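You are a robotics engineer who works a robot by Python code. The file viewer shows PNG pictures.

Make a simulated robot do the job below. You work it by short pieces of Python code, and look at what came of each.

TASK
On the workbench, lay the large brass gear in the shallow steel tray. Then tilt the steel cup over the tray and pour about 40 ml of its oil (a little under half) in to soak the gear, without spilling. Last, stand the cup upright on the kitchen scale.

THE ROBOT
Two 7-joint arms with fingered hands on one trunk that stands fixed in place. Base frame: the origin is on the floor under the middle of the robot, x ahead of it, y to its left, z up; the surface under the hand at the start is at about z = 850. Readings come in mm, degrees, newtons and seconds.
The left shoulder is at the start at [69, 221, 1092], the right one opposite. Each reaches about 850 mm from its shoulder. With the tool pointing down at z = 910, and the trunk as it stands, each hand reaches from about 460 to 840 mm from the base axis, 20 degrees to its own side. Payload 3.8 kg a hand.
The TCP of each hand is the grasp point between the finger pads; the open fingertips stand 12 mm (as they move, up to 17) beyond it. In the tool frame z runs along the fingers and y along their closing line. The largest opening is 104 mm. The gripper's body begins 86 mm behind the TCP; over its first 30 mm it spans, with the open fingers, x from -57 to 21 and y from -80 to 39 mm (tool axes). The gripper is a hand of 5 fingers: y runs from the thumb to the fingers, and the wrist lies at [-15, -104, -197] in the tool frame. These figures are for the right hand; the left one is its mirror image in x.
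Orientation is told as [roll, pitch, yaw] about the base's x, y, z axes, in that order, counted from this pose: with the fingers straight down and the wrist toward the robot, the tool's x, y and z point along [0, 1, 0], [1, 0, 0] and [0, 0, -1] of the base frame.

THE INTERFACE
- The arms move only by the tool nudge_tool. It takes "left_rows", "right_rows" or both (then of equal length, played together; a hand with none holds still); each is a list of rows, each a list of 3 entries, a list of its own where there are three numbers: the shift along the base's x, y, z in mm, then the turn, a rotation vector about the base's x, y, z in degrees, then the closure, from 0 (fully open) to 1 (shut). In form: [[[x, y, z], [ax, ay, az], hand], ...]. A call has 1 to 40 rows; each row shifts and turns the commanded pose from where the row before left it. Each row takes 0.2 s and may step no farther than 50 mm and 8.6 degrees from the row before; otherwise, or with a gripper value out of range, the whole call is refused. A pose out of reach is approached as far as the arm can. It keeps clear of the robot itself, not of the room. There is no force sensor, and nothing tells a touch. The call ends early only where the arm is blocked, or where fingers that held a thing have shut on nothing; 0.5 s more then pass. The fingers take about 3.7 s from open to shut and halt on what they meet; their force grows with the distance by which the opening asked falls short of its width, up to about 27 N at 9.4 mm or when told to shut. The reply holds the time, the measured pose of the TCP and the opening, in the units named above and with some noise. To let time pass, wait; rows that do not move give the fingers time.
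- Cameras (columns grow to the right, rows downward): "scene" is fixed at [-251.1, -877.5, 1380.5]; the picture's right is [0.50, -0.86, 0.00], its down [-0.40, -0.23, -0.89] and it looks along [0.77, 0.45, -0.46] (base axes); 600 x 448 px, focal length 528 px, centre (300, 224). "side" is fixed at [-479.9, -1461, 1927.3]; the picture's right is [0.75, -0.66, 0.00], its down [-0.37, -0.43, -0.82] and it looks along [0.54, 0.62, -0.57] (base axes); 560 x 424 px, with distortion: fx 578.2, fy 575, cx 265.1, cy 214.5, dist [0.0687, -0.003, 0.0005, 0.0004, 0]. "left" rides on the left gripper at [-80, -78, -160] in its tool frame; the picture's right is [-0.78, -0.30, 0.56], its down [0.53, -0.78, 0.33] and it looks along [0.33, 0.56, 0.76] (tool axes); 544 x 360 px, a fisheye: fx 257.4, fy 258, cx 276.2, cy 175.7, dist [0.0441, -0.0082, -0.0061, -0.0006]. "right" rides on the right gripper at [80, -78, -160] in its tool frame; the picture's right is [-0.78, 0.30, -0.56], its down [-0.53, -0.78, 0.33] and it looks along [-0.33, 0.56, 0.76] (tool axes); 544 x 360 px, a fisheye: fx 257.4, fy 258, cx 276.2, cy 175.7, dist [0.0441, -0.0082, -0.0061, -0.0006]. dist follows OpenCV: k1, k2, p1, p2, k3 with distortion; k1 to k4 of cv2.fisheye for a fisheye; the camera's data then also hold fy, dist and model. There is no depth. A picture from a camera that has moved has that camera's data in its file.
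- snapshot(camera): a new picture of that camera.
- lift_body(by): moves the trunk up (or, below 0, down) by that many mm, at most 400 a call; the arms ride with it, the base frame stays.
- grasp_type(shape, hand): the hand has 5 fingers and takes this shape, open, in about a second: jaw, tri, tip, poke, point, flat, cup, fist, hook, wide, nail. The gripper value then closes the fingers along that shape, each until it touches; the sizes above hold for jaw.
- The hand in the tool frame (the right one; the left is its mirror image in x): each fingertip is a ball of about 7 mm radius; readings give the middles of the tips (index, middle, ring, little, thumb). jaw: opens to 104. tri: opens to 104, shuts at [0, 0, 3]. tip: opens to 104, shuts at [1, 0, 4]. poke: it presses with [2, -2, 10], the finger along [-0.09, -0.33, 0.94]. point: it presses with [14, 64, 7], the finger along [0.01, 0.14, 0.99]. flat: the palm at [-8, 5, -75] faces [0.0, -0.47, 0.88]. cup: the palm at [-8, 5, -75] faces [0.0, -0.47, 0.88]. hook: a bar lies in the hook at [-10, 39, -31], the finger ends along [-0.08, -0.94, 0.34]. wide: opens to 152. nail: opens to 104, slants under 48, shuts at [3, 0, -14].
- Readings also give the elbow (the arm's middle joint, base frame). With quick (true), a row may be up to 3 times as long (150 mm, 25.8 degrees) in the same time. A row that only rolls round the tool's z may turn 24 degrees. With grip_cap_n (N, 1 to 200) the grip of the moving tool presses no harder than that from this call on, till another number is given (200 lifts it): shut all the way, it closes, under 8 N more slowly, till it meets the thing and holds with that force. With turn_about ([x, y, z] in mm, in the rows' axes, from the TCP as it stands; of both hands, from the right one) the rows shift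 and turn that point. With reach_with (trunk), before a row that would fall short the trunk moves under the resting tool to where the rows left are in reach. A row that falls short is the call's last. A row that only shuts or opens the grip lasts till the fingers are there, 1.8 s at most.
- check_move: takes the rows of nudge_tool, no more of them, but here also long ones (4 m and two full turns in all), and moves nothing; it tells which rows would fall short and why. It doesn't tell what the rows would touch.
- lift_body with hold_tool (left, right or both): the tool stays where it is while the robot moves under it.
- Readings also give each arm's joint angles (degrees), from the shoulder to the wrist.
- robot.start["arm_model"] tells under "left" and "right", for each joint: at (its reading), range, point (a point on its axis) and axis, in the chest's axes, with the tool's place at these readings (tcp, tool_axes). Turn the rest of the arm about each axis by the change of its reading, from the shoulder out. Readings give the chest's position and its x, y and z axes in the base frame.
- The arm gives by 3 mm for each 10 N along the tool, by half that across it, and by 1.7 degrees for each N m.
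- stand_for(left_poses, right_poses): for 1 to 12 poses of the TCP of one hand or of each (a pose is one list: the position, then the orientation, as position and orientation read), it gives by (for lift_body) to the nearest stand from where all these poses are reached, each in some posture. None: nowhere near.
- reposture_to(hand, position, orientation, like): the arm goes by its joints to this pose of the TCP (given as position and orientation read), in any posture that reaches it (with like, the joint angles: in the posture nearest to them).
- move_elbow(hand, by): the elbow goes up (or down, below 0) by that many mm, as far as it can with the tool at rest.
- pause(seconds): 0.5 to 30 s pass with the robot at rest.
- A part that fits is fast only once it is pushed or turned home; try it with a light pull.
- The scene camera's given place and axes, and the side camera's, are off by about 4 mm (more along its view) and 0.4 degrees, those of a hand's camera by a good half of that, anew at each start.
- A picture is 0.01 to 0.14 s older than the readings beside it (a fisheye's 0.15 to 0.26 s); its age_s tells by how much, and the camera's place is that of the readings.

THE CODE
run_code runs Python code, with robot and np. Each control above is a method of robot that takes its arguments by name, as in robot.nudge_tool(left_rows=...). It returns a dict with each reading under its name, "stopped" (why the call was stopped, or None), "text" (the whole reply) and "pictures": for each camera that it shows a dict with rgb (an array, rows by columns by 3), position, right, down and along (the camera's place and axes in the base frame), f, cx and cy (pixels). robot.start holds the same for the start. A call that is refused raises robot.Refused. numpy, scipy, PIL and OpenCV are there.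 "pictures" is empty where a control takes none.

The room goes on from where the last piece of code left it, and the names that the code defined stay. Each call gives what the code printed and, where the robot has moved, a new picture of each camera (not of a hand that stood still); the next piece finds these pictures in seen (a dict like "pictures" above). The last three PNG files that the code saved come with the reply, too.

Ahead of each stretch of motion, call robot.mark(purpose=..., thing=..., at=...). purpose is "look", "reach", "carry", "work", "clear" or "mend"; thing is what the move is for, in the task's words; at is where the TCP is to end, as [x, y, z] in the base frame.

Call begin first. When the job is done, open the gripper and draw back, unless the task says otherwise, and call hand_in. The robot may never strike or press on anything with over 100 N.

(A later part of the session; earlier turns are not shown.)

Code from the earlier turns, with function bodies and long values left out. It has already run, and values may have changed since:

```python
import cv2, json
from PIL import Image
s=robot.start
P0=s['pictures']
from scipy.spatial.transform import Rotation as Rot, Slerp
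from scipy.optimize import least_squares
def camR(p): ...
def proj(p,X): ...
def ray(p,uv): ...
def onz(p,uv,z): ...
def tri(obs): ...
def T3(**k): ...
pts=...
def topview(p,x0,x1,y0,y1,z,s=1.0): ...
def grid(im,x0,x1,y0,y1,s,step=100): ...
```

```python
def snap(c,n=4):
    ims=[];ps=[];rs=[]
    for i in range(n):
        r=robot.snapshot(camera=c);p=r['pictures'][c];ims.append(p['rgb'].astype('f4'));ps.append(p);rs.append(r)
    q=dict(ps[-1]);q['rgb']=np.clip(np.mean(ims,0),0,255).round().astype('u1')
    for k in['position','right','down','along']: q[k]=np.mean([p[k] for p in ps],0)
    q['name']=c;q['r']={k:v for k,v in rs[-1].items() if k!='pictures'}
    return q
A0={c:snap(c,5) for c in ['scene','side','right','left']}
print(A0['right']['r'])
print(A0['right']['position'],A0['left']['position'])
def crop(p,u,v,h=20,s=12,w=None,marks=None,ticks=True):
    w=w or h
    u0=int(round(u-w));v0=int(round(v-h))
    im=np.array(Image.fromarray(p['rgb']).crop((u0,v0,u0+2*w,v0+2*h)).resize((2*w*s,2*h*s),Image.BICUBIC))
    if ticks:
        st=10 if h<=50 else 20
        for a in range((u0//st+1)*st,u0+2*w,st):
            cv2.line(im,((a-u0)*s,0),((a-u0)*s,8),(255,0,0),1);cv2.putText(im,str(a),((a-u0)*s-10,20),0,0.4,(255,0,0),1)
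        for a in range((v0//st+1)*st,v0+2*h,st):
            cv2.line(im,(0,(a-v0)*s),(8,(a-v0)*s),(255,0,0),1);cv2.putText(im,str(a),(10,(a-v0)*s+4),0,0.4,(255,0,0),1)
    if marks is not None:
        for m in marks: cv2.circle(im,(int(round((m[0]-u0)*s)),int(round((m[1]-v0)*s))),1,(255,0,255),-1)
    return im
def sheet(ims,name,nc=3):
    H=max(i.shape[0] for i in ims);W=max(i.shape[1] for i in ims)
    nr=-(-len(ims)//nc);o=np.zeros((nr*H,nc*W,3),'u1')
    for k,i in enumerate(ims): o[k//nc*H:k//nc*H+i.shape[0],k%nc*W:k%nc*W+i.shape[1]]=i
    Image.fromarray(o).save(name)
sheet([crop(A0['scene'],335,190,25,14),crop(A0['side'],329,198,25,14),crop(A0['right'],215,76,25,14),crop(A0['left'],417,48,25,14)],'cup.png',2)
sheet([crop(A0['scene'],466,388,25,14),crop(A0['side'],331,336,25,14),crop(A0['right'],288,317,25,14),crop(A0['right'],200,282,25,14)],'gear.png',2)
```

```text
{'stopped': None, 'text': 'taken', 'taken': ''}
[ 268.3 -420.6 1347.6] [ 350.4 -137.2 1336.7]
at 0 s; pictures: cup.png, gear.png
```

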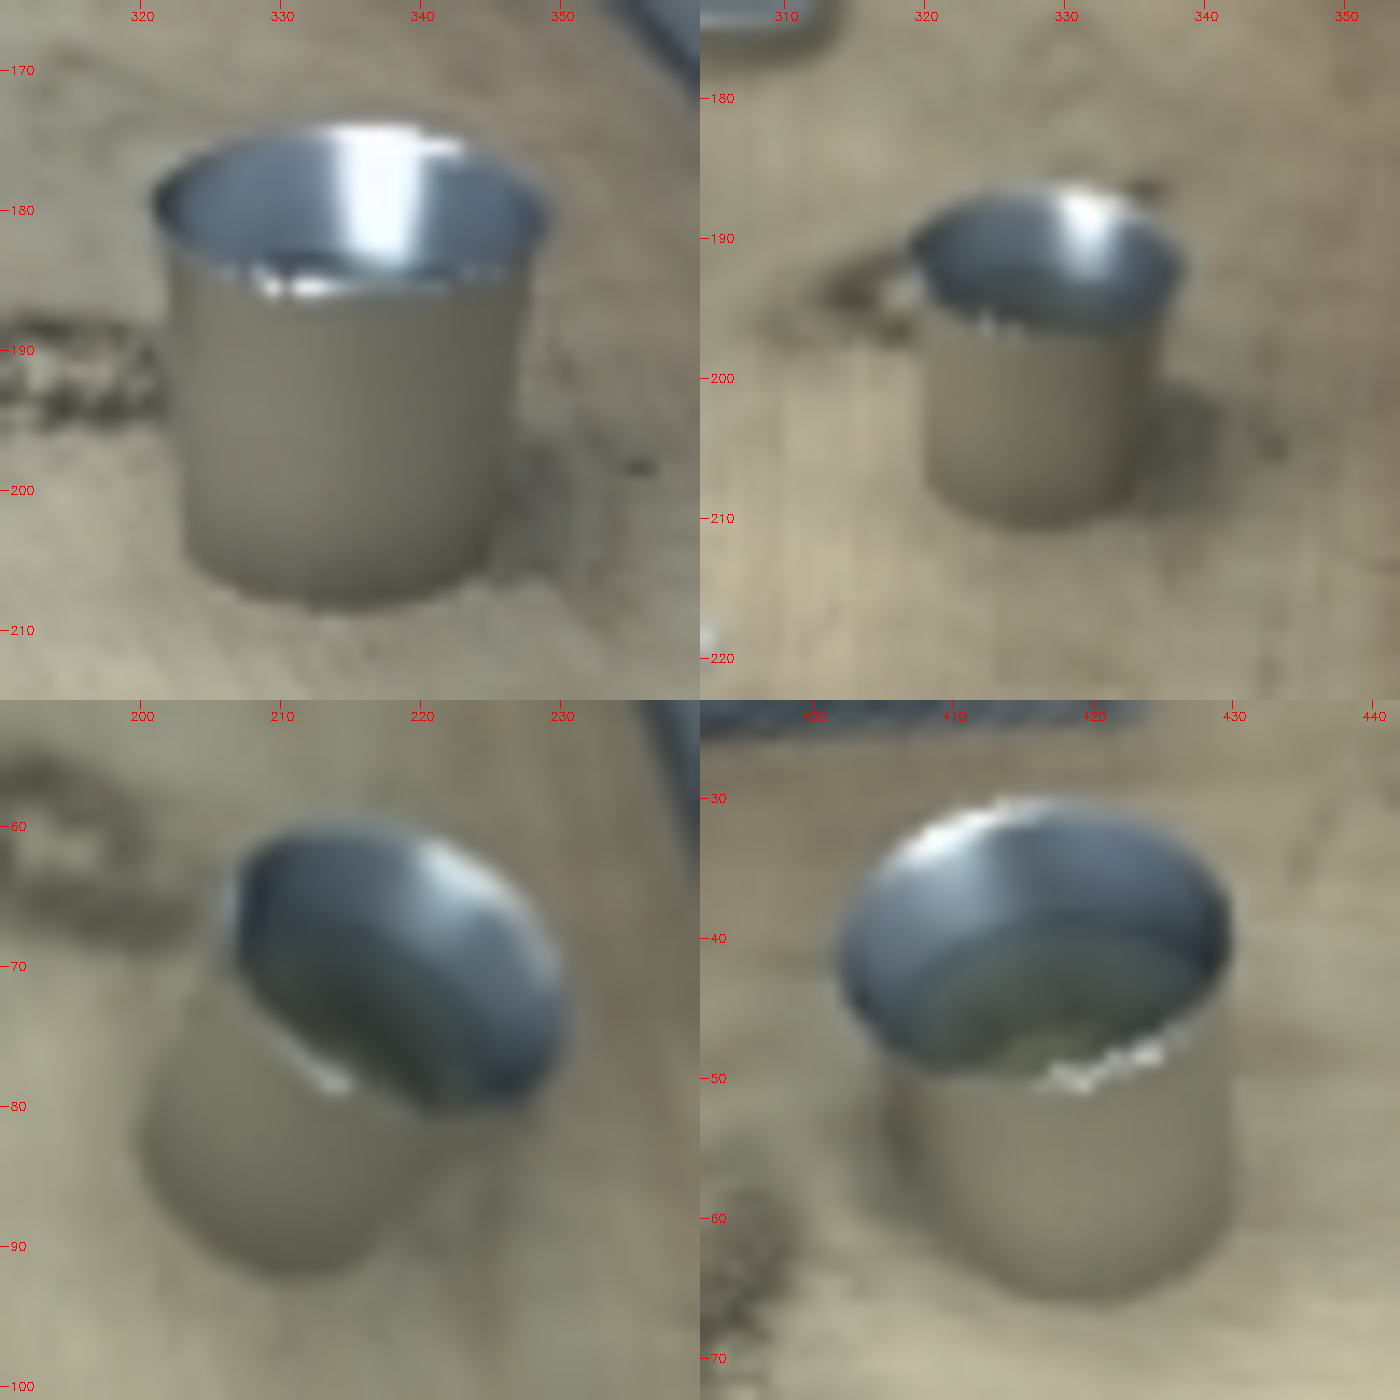

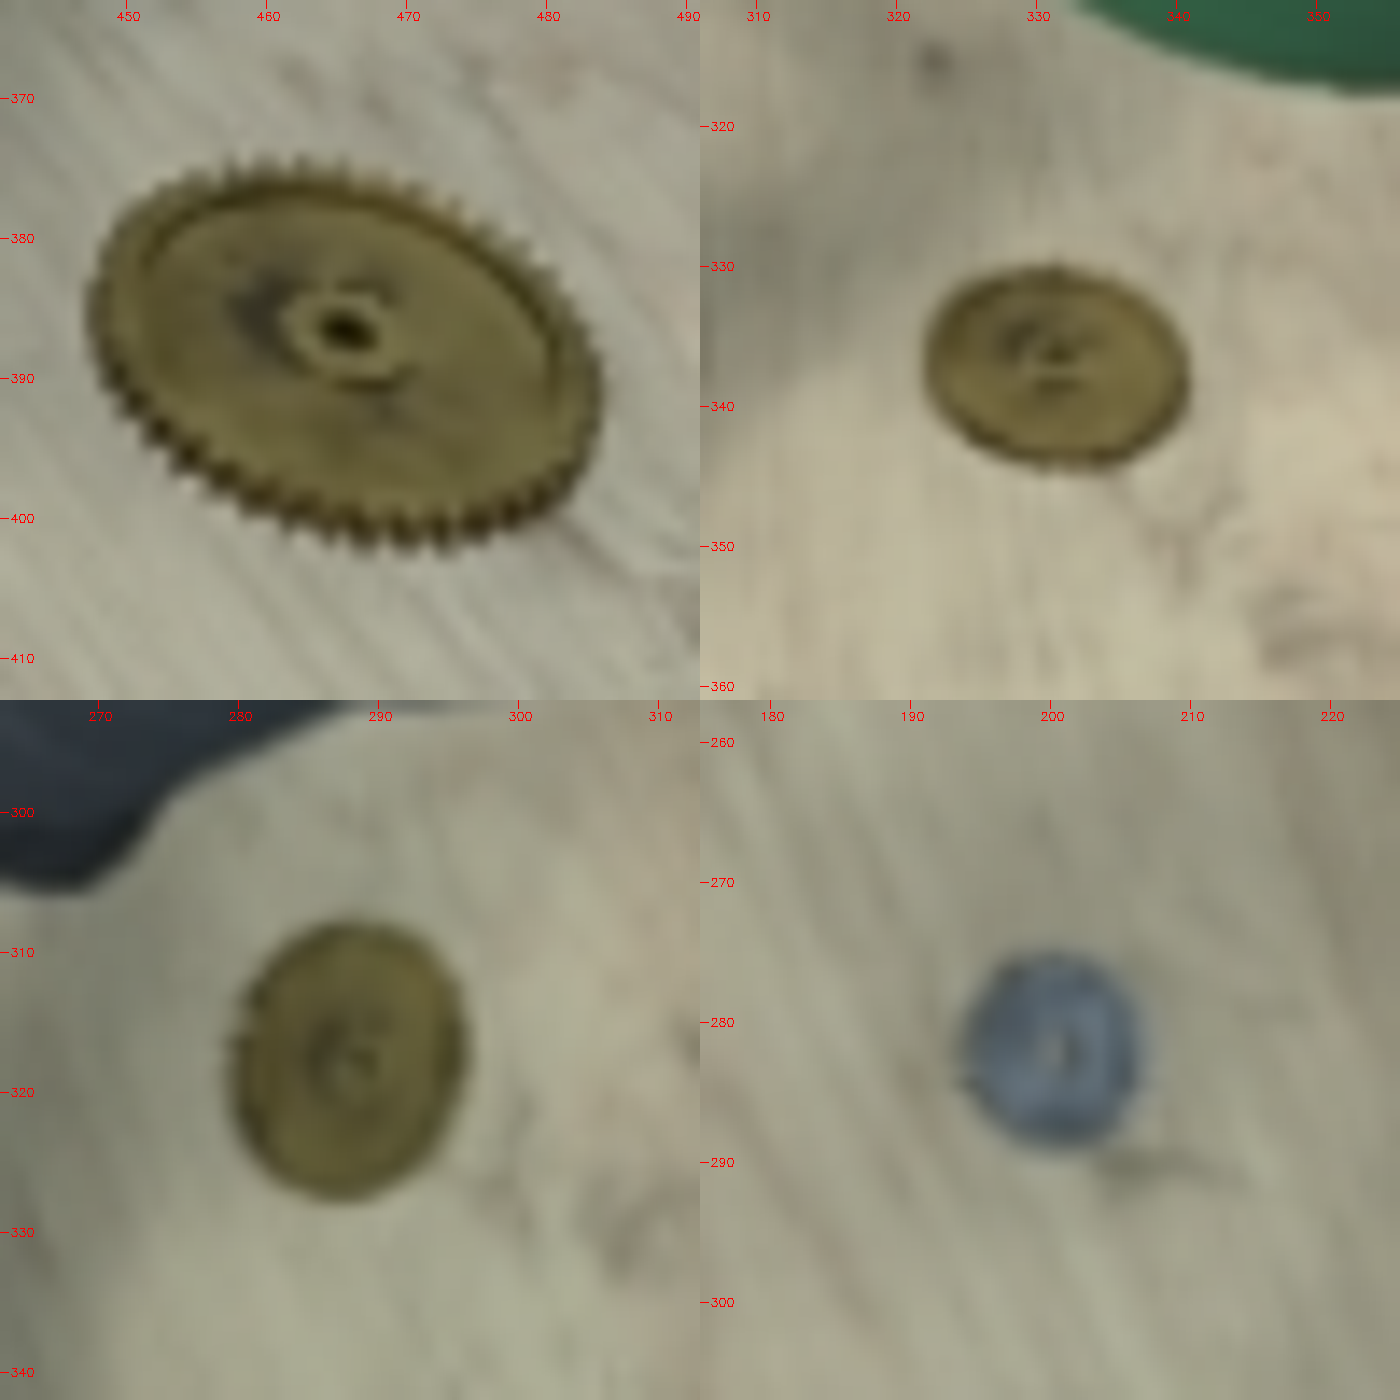

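```python
R0=np.array([[0,1,0],[1,0,0],[0,0,-1]],float).T
def Rof(rpy): return Rot.from_euler('xyz',rpy,degrees=True).as_matrix()@R0
def rpyof(R): return Rot.from_matrix(R@R0.T).as_euler('xyz',degrees=True)
def tipsw(r,h): return np.array(r[h+'_fingertips'])@Rof(r[h+'_orientation']).T+np.array(r[h+'_position'])
tR=tipsw(s,'right');tL=tipsw(s,'left')
sheet([crop(A0['scene'],300,100,35,8,50,proj(A0['scene'],tR)),crop(A0['scene'],105,60,35,8,50,proj(A0['scene'],tL)),
crop(A0['side'],265,165,28,10,40,proj(A0['side'],tR)),crop(A0['side'],190,105,28,10,40,proj(A0['side'],tL))],'tips.png',2)
sheet([crop(A0['right'],310,170,35,8,50,proj(A0['right'],tR)),crop(A0['right'],250,295,35,8,50,proj(A0['right'],tR)),
crop(A0['left'],240,170,35,8,50,proj(A0['left'],tL)),crop(A0['left'],300,295,35,8,50,proj(A0['left'],tL))],'tips2.png',2)
K={'k1':(752.9,-193.7),'k2':(784,-489),'k3':(367,-454),'k4':(543,-676),'k5':(622,-760),'k6':(476,-563),'k7':(455,-602),'k8':(866,-302),'k9':(962,-173),'k10':(358,-728),'k11':(163,-578),'k12':(222,-640),'k13':(318,-1062),'k14':(425,-922)}
ims=[]
for k,xy in K.items():
    for c in A0:
        im=topview(A0[c],xy[0]-25,xy[0]+25,xy[1]-25,xy[1]+25,850,4)
        cv2.putText(im,k+c,(2,12),0,0.5,(255,0,0),1);ims.append(im)
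sheet(ims,'knots.png',8)
```

```text
at 0 s; pictures: tips.png, tips2.png, knots.png
```

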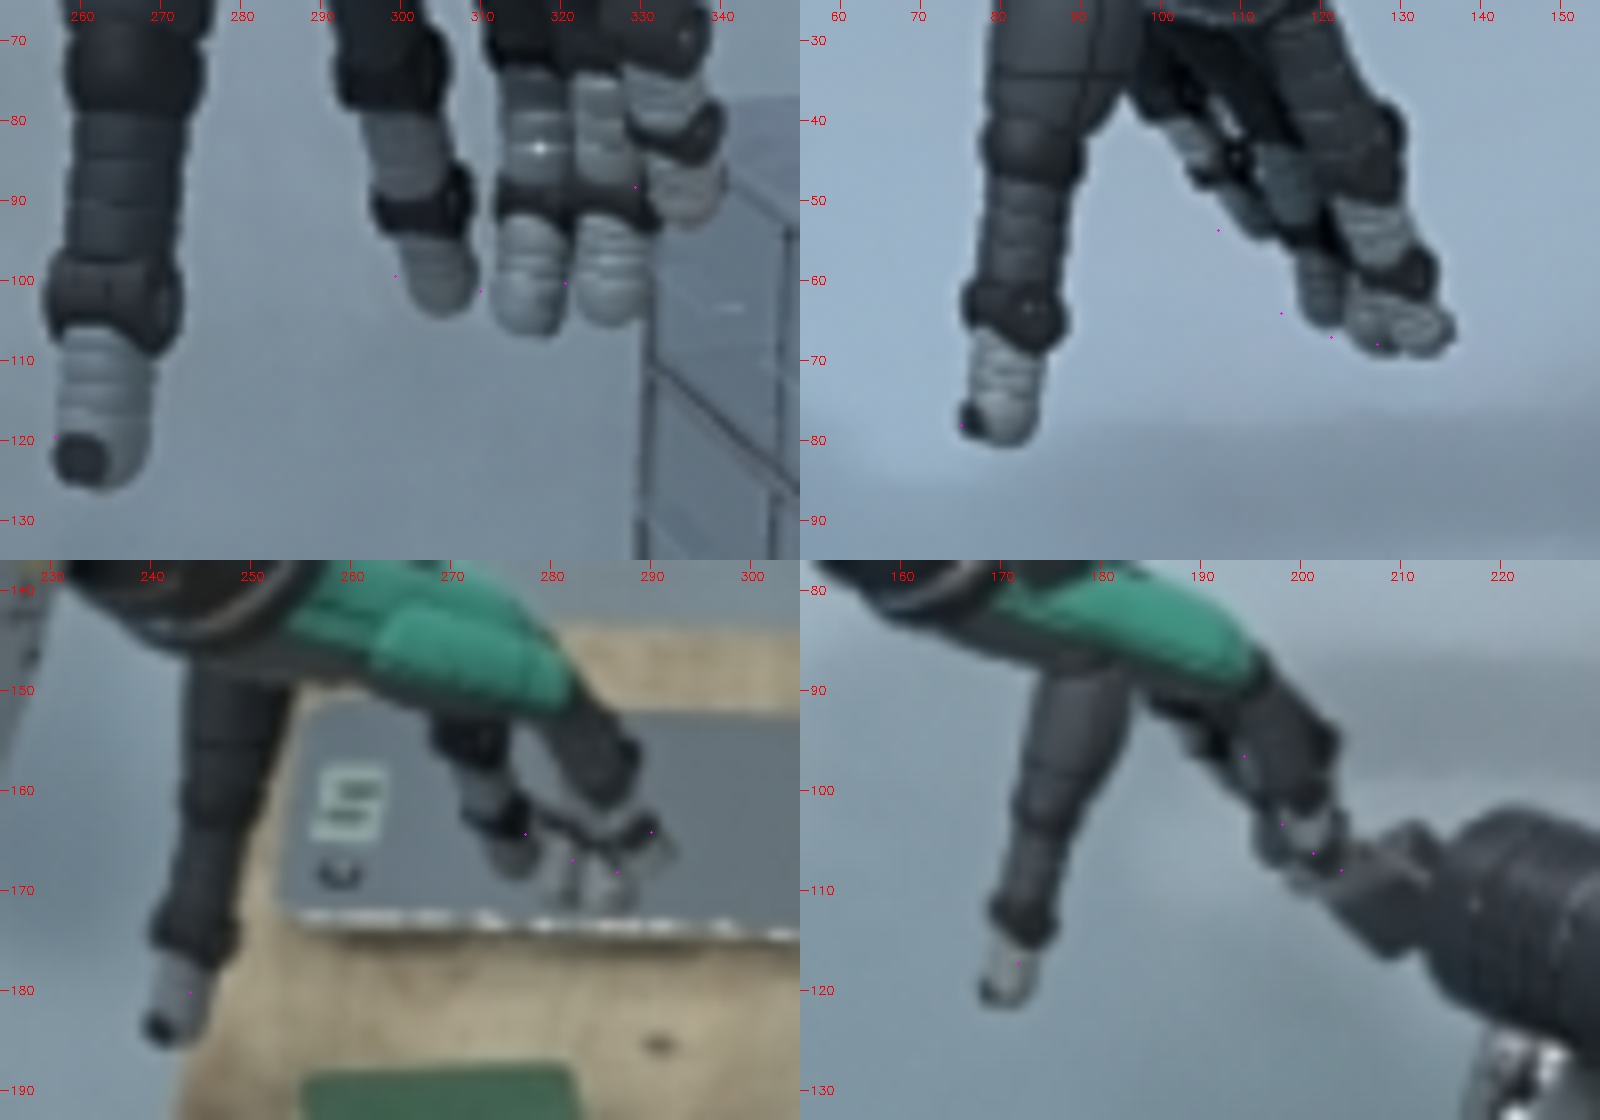

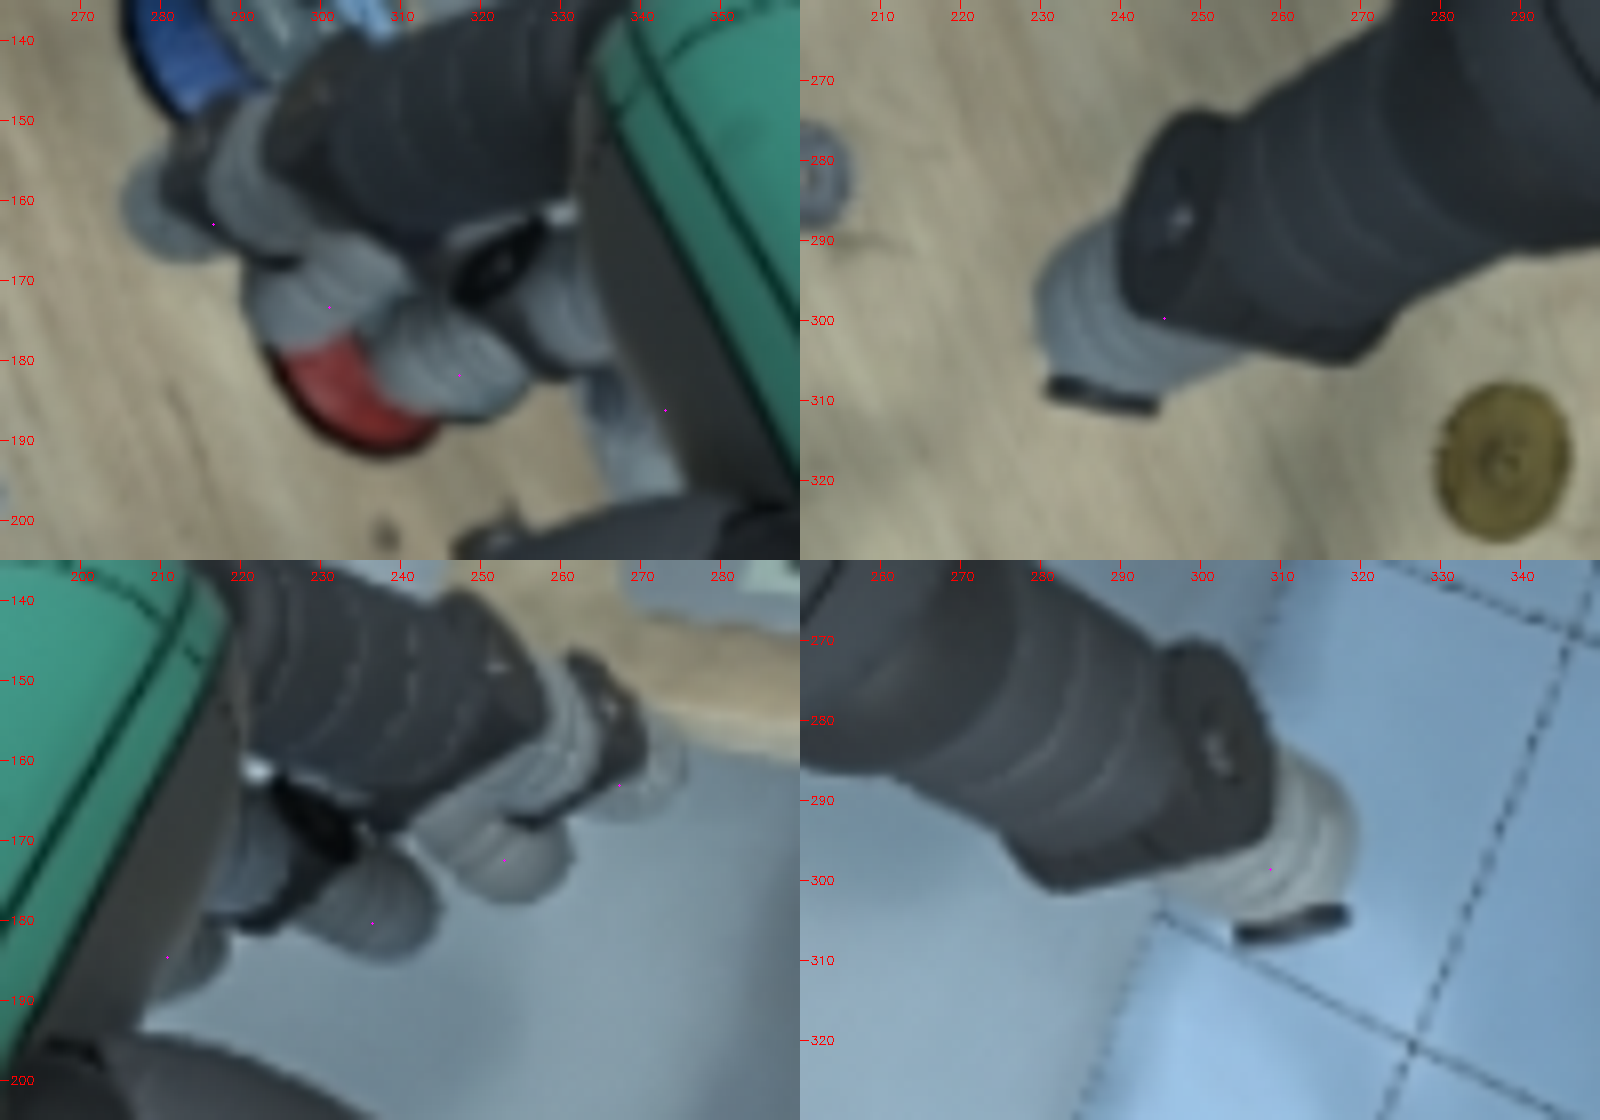

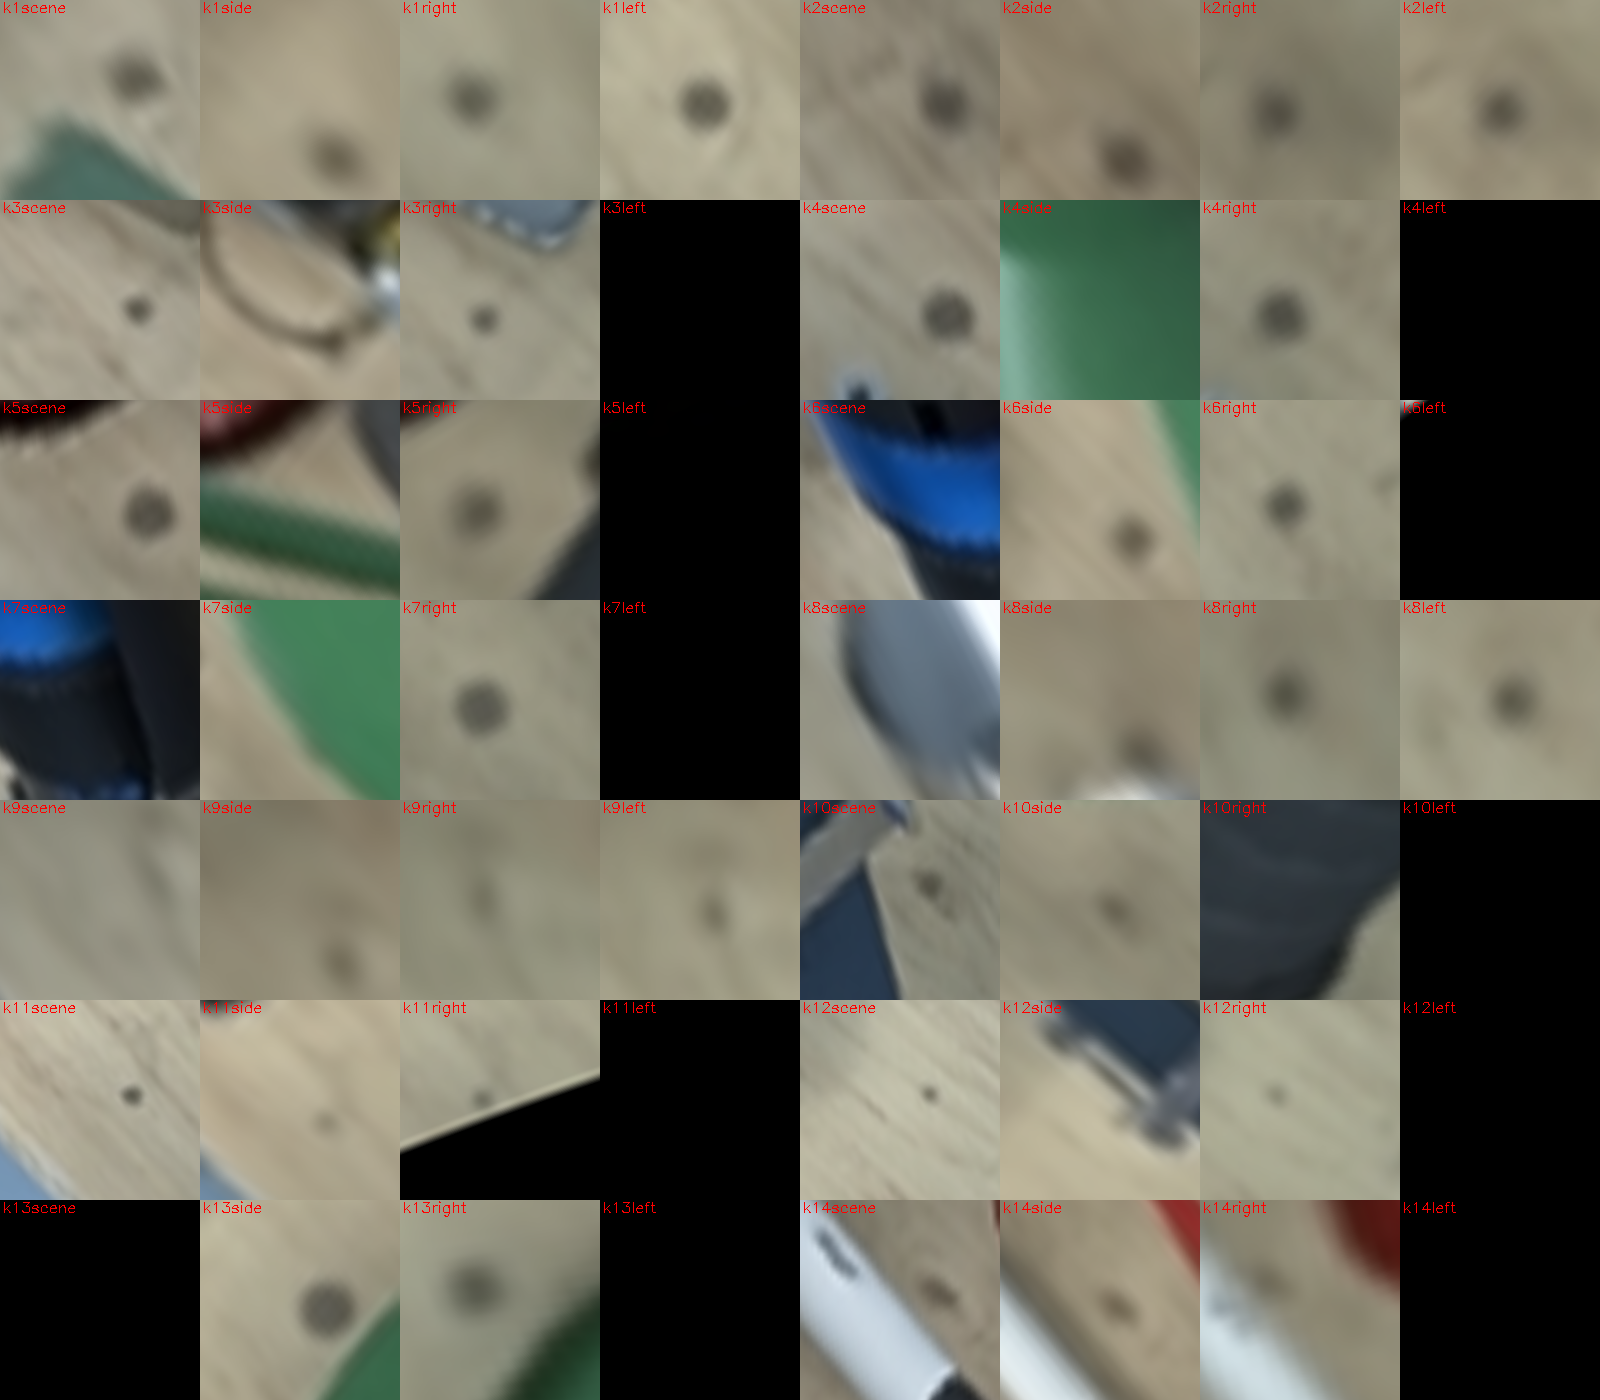

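```python
def blob(p,xy,z=850,h=10):
    c=np.array(xy,float)
    for it in range(4):
        im=topview(p,c[0]-h,c[0]+h,c[1]-h,c[1]+h,z,4).astype(float).mean(2)
        n=im.shape;rr,cc=np.mgrid[:n[0],:n[1]]
        m=np.hypot(rr-4*h,cc-4*h)<4*h
        bg=np.median(im[m&(np.hypot(rr-4*h,cc-4*h)>3.3*h)])
        w=bg-im;w=np.clip(w-0.4*w[m].max(),0,None)*m
        c=np.array([c[0]+h-(w*rr).sum()/w.sum()/4,c[1]+h-(w*cc).sum()/w.sum()/4])
    return proj(p,[*c,z])[0]
kt={'k1':dict(scene=(135,79),side=(135,159),right=(73,101),left=(105,104)),
'k2':dict(scene=(144,105),side=(125,161),right=(76,114),left=(102,111)),
'k3':dict(scene=(138,110),right=(84,119)),
'k4':dict(scene=(147,115),right=(82,115)),
'k5':dict(scene=(150,114),right=(77,112)),
'k6':dict(side=(133,138),right=(86,106)),
'k7':dict(right=(82,108)),
'k8':dict(right=(87,95),left=(113,100)),
'k10':dict(scene=(129,85),side=(113,109)),
'k11':dict(scene=(132,96),side=(126,122)),
'k12':dict(scene=(130,94),right=(76,95)),
'k13':dict(side=(127,110),right=(74,90)),
'k14':dict(scene=(139,94),side=(118,106))}
OBS=[] # (pic, name, uv, sigma)
for k,d in kt.items():
    for c,(cc,rr) in d.items():
        xy=(K[k][0]+25-rr/4,K[k][1]+25-cc/4)
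        uv=proj(A0[c],[*xy,850])[0]
        if k in('k1','k2','k3','k4','k5','k6','k7','k8','k13'): uv=blob(A0[c],xy)
        OBS.append((A0[c],k,uv,0.25))
OBS.append((A0['right'],'k11',proj(A0['right'],[163+25-100/4,-578+25-83/4,850])[0],0.5))
free={'hub':dict(scene=(465.7,386.6),side=(331.5,336.3),right=(288.5,317.8)),
'rim':dict(scene=(335.0,180.0),side=(328.8,191.6),right=(218.4,70.1),left=(415.8,40.3))}
for k,d in free.items():
    for c,uv in d.items(): OBS.append((A0[c],k,np.array(uv),0.4))
for k in['scalebtn','cabtop','knob']:
    for c,uv in pts[k].items(): OBS.append((A0[c],k,np.array(uv)/3,0.6))
FIX=[(A0['scene'],tR[4],(262.7,120.5),0.6),(A0['scene'],tR[0],(305.2,100.3),0.6),(A0['scene'],tR[1],(316,102.5),0.6),(A0['scene'],tR[2],(326.3,101.3),0.6),(A0['scene'],tR[3],(335.8,89),0.6),
(A0['scene'],tL[4],(80.5,76.6),0.6),(A0['scene'],tL[0],(132.7,66.2),0.6),(A0['scene'],tL[2],(120.7,62.5),0.6),
(A0['side'],tR[4],(242.6,182.5),0.6),(A0['side'],tR[0],(276.3,166.5),0.6),(A0['side'],tL[4],(170.7,119.2),0.6),
(A0['right'],tR[0],(282.7,160.3),1),(A0['right'],tR[1],(298.2,171),1),(A0['right'],tR[4],(240,297.8),1.2),
(A0['left'],tL[0],(268.4,160.5),1),(A0['left'],tL[1],(254,170.7),1),(A0['left'],tL[2],(237.8,178.2),1),(A0['left'],tL[4],(309,294.7),1.2)]
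CAL={c:np.zeros(6) for c in A0}
def cal(p,C=None):
    v=(C or CAL)[p['name']];q=dict(p);R=camR(p)
    q['position']=p['position']+v[:3]@R
    R2=Rot.from_rotvec(v[3:],degrees=True).as_matrix()@R
    q['right'],q['down'],q['along']=R2
    q['cx']=p['cx']+PO[0];q['cy']=p['cy']+PO[0]
    return q
PO=[0.0]
def BA(verbose=True):
    global CAL,PT,ZT
    names=sorted({o[1] for o in OBS});cams=list(A0)
    X0=[]
    for n in names:
        ob=[(o[0],o[2]) for o in OBS if o[1]==n]
        X0.append(onz(*ob[0],850) if n[0]=='k' and n!='knob' else tri(ob)[0])
    def unpack(v):
        return {c:v[6*i:6*i+6] for i,c in enumerate(cams)},v[24],dict(zip(names,v[25:].reshape(-1,3)))
    def res(v):
        C,z,X=unpack(v);r=[];cache={}
        def g(p):
            if id(p) not in cache: cache[id(p)]=cal(p,C)
            return cache[id(p)]
        for p,n,uv,sg in OBS: r+=list((proj(g(p),X[n])[0]-uv)/sg)
        for p,x,uv,sg in FIX: r+=list((proj(g(p),x)[0]-uv)/sg)
        for n in names:
            if n[0]=='k' and n!='knob': r.append((X[n][2]-z)/0.02)
        for c in cams:
            f=1 if c in('scene','side') else 0.6
            r+=list(C[c]/(f*np.array([4,4,6,.4,.4,.4])))
        r.append((z-850)/4)
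        return np.array(r)
    o=least_squares(res,np.r_[np.concatenate([CAL[c] for c in cams]),850,np.ravel(X0)],loss='soft_l1',f_scale=2,x_scale='jac')
    CAL,ZT,PT=unpack(o.x)
    sd=np.sqrt(np.diag(np.linalg.inv(o.jac.T@o.jac)))
    print('cost',o.cost,len(o.fun)-len(o.x),'ZT',ZT,sd[24]);print(CAL)
    for i,n in enumerate(names): print(n,PT[n],sd[25+3*i:28+3*i])
    r=res(o.x)
    for i,ob in enumerate(OBS+FIX):
        if np.abs(r[2*i:2*i+2]).max()>2: print('big',ob[0]['name'],ob[1],r[2*i:2*i+2]*ob[3])
for po in (0.5,0.0):
    PO[0]=po;BA()
```

```text
cost 10.040851219016153 85 ZT 849.8956359277063 1.0676615505303668
{'scene': array([-2.29, -3.46,  3.29,  0.19,  0.31,  0.47]), 'side': array([ 0.65,  0.07, -1.84, -0.17, -0.13,  0.08]), 'right': array([ 2.04,  2.18,  1.66,  0.07, -0.45,  0.29]), 'left': array([-0.21,  2.06, -1.91,  0.07,  0.02,  0.08])}
cabtop [ 839.54 -462.63 1034.56] [3.45 1.48 1.84]
hub [ 323.12 -797.63  854.8 ] [1.27 1.01 1.36]
k1 [ 751.76 -193.49  849.9 ] [1.66 1.03 1.07]
k10 [ 364.29 -727.74  849.9 ] [1.07 0.85 1.07]
k11 [ 164.28 -580.47  849.9 ] [0.89 0.72 1.07]
k12 [ 224.54 -641.24  849.9 ] [0.92 0.68 1.07]
k13 [  323.12 -1068.06   849.9 ] [1.49 1.66 1.07]
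k14 [ 432.26 -924.24  849.9 ] [1.35 1.32 1.07]
k2 [ 782.02 -489.    849.9 ] [1.78 0.98 1.07]
k3 [ 363.   -456.56  849.9 ] [0.79 0.63 1.07]
k4 [ 541.1  -678.64  849.9 ] [1.2  0.91 1.07]
k5 [ 622.17 -762.5   849.9 ] [1.46 1.15 1.07]
k6 [ 475.83 -566.02  849.9 ] [1.01 0.77 1.07]
k7 [ 454.4 -604.1  849.9] [1.04 0.86 1.07]
k8 [ 867.09 -304.27  849.9 ] [2.14 1.15 1.07]
knob [ 157.83 -619.59  940.9 ] [3.94 2.89 4.56]
rim [ 749.82 -375.84  909.96] [1.85 1.   1.32]
scalebtn [723.4  -50.42 870.09] [3.1  2.09 3.17]
cost 9.531607013344587 85 ZT 850.081846617764 1.0665909303240304
{'scene': array([-2.48, -3.54,  3.31,  0.15,  0.35,  0.47]), 'side': array([ 0.56, -0.15, -1.6 , -0.21, -0.09,  0.07]), 'right': array([ 1.99,  2.05,  1.83,  0.01, -0.35,  0.28]), 'left': array([-0.51,  1.89, -2.07, -0.01,  0.05,  0.11])}
cabtop [ 838.96 -463.   1034.62] [3.45 1.48 1.84]
hub [ 322.87 -797.54  855.02] [1.27 1.   1.36]
k1 [ 751.27 -193.97  850.08] [1.66 1.03 1.07]
k10 [ 364.03 -727.72  850.08] [1.07 0.85 1.07]
k11 [ 164.15 -580.55  850.08] [0.89 0.72 1.07]
k12 [ 224.38 -641.29  850.08] [0.92 0.67 1.07]
k13 [  322.82 -1067.73   850.08] [1.49 1.66 1.07]
k14 [ 431.96 -924.    850.08] [1.34 1.31 1.07]
k2 [ 781.41 -489.34  850.08] [1.78 0.98 1.07]
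k3 [ 362.77 -456.74  850.08] [0.79 0.63 1.07]
k4 [ 540.69 -678.71  850.08] [1.2  0.91 1.07]
k5 [ 621.64 -762.5   850.08] [1.46 1.15 1.07]
k6 [ 475.51 -566.12  850.08] [1.01 0.76 1.07]
k7 [ 454.09 -604.15  850.08] [1.04 0.85 1.07]
k8 [ 866.45 -304.72  850.08] [2.14 1.15 1.07]
knob [ 157.67 -619.65  941.07] [3.93 2.88 4.55]
rim [ 749.37 -376.2   910.08] [1.85 0.99 1.32]
scalebtn [723.04 -50.9  870.14] [3.09 2.09 3.16]
at 0 s; pictures: none, as the robot has not moved
```

```python
C0={c:cal(A0[c]) for c in A0}
def T3(**k): return tri([(C0[c],np.array(v)/3) for c,v in k.items()])
for k,v in pts.items(): print(k,*T3(**v))
def circ(c,r,n=60,R=np.eye(3)):
    a=np.linspace(0,2*np.pi,n,endpoint=False);return np.array(c)+np.c_[r*np.cos(a),r*np.sin(a),0*a]@R.T
cm=np.r_[circ([749.4,-376.2,910],32),circ([749.4,-376.2,850],26),circ([749.4,-376.2,892],28.5,30)]
sheet([crop(C0[c],u,v,25,14,marks=proj(C0[c],cm)) for c,u,v in[('scene',335,190),('side',329,198),('right',215,76),('left',417,48)]],'cup.png',2)
gm=np.r_[circ([322.9,-797.5,850],24),circ([322.9,-797.5,854],24)]
sheet([crop(C0[c],u,v,25,14,marks=proj(C0[c],gm)) for c,u,v in[('scene',466,388),('side',331,336),('right',288,317)]]+[crop(C0['right'],275,335,35,10)],'gear.png',2)
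sheet([crop(C0['scene'],370,320,110,4,100),crop(C0['side'],310,300,88,5,95)],'obst.png',2)
```

```text
gear [ 323.23 -796.53  853.24] [array([-0.9, -0.2]), array([0.2, 0.2]), array([0.3, 0. ])]
cuprim [ 749.45 -376.45  910.61] [array([ 0.1, -0.2]), array([-0.2,  0.4]), array([-0.1, -0.1]), array([-0.2, -0.4])]
trayA [ 457.55 -319.94  868.5 ] [array([-0.6, -0.1]), array([-0.3,  0.7]), array([-0.5, -0.6]), array([ 0.3, -1.6])]
trayB [ 570.66 -377.87  868.17] [array([ 0.4, -0.2]), array([-0. , -0.1]), array([0.2, 0. ]), array([0. , 0.6])]
trayC [ 489.48 -531.34  864.15] [array([0.3, 0.6]), array([ 0.1, -0.5]), array([-0.2,  0.2])]
trayD [ 377.98 -473.18  866.62] [array([ 0.3, -0.1]), array([-0.3,  0.1])]
knot1 [ 751.05 -193.34  850.8 ] [array([ 0.1, -0.2]), array([ 0.1, -0. ]), array([-0.1,  0.2]), array([-0. ,  0.2])]
knot2 [ 781.49 -488.14  850.52] [array([-0.2, -0.3]), array([0.2, 0.1]), array([-0.1,  0.2]), array([-0., -0.])]
knot3 [ 362.89 -456.22  850.74] [array([-0.,  0.]), array([ 0., -0.])]
knot4 [ 541.47 -677.99  849.33] [array([-0.2,  0.1]), array([ 0.2, -0.1])]
knot5 [ 622.62 -761.71  849.43] [array([-0.2,  0.2]), array([ 0.2, -0.1])]
brush [ 636.02 -384.42  856.01] [array([-0.4, -0.4]), array([0.3, 0.3]), array([ 0.2, -0.3]), array([0.3, 0.4])]
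reeltop [ 221.1  -686.74 1105.47] [array([0.3, 0.6]), array([-0.1, -0.3])]
knob [ 157.72 -619.6   941.16] [array([-0. , -0.1]), array([-0. ,  0.1])]
posttop [ 157.82 -751.94 1058.49] [array([-0. , -0.2]), array([0. , 0.1])]
scalebtn [722.85 -50.91 870.15] [array([ 0.1, -0.1]), array([-0.1, -0. ]), array([0.1, 0.2])]
cabtop [ 839.43 -463.07 1034.17] [array([0.3, 0.6]), array([-0.2, -0.3]), array([ 0.1, -0. ])]
thumbR [ 286.47 -501.29 1187.88] [array([-0.2, -0.2]), array([0.1, 0.1])]
thumbL [ 369.57  -52.59 1176.23] [array([-0.1, -0. ]), array([0.1, 0. ])]
at 0 s; pictures: cup.png, gear.png, obst.png
```

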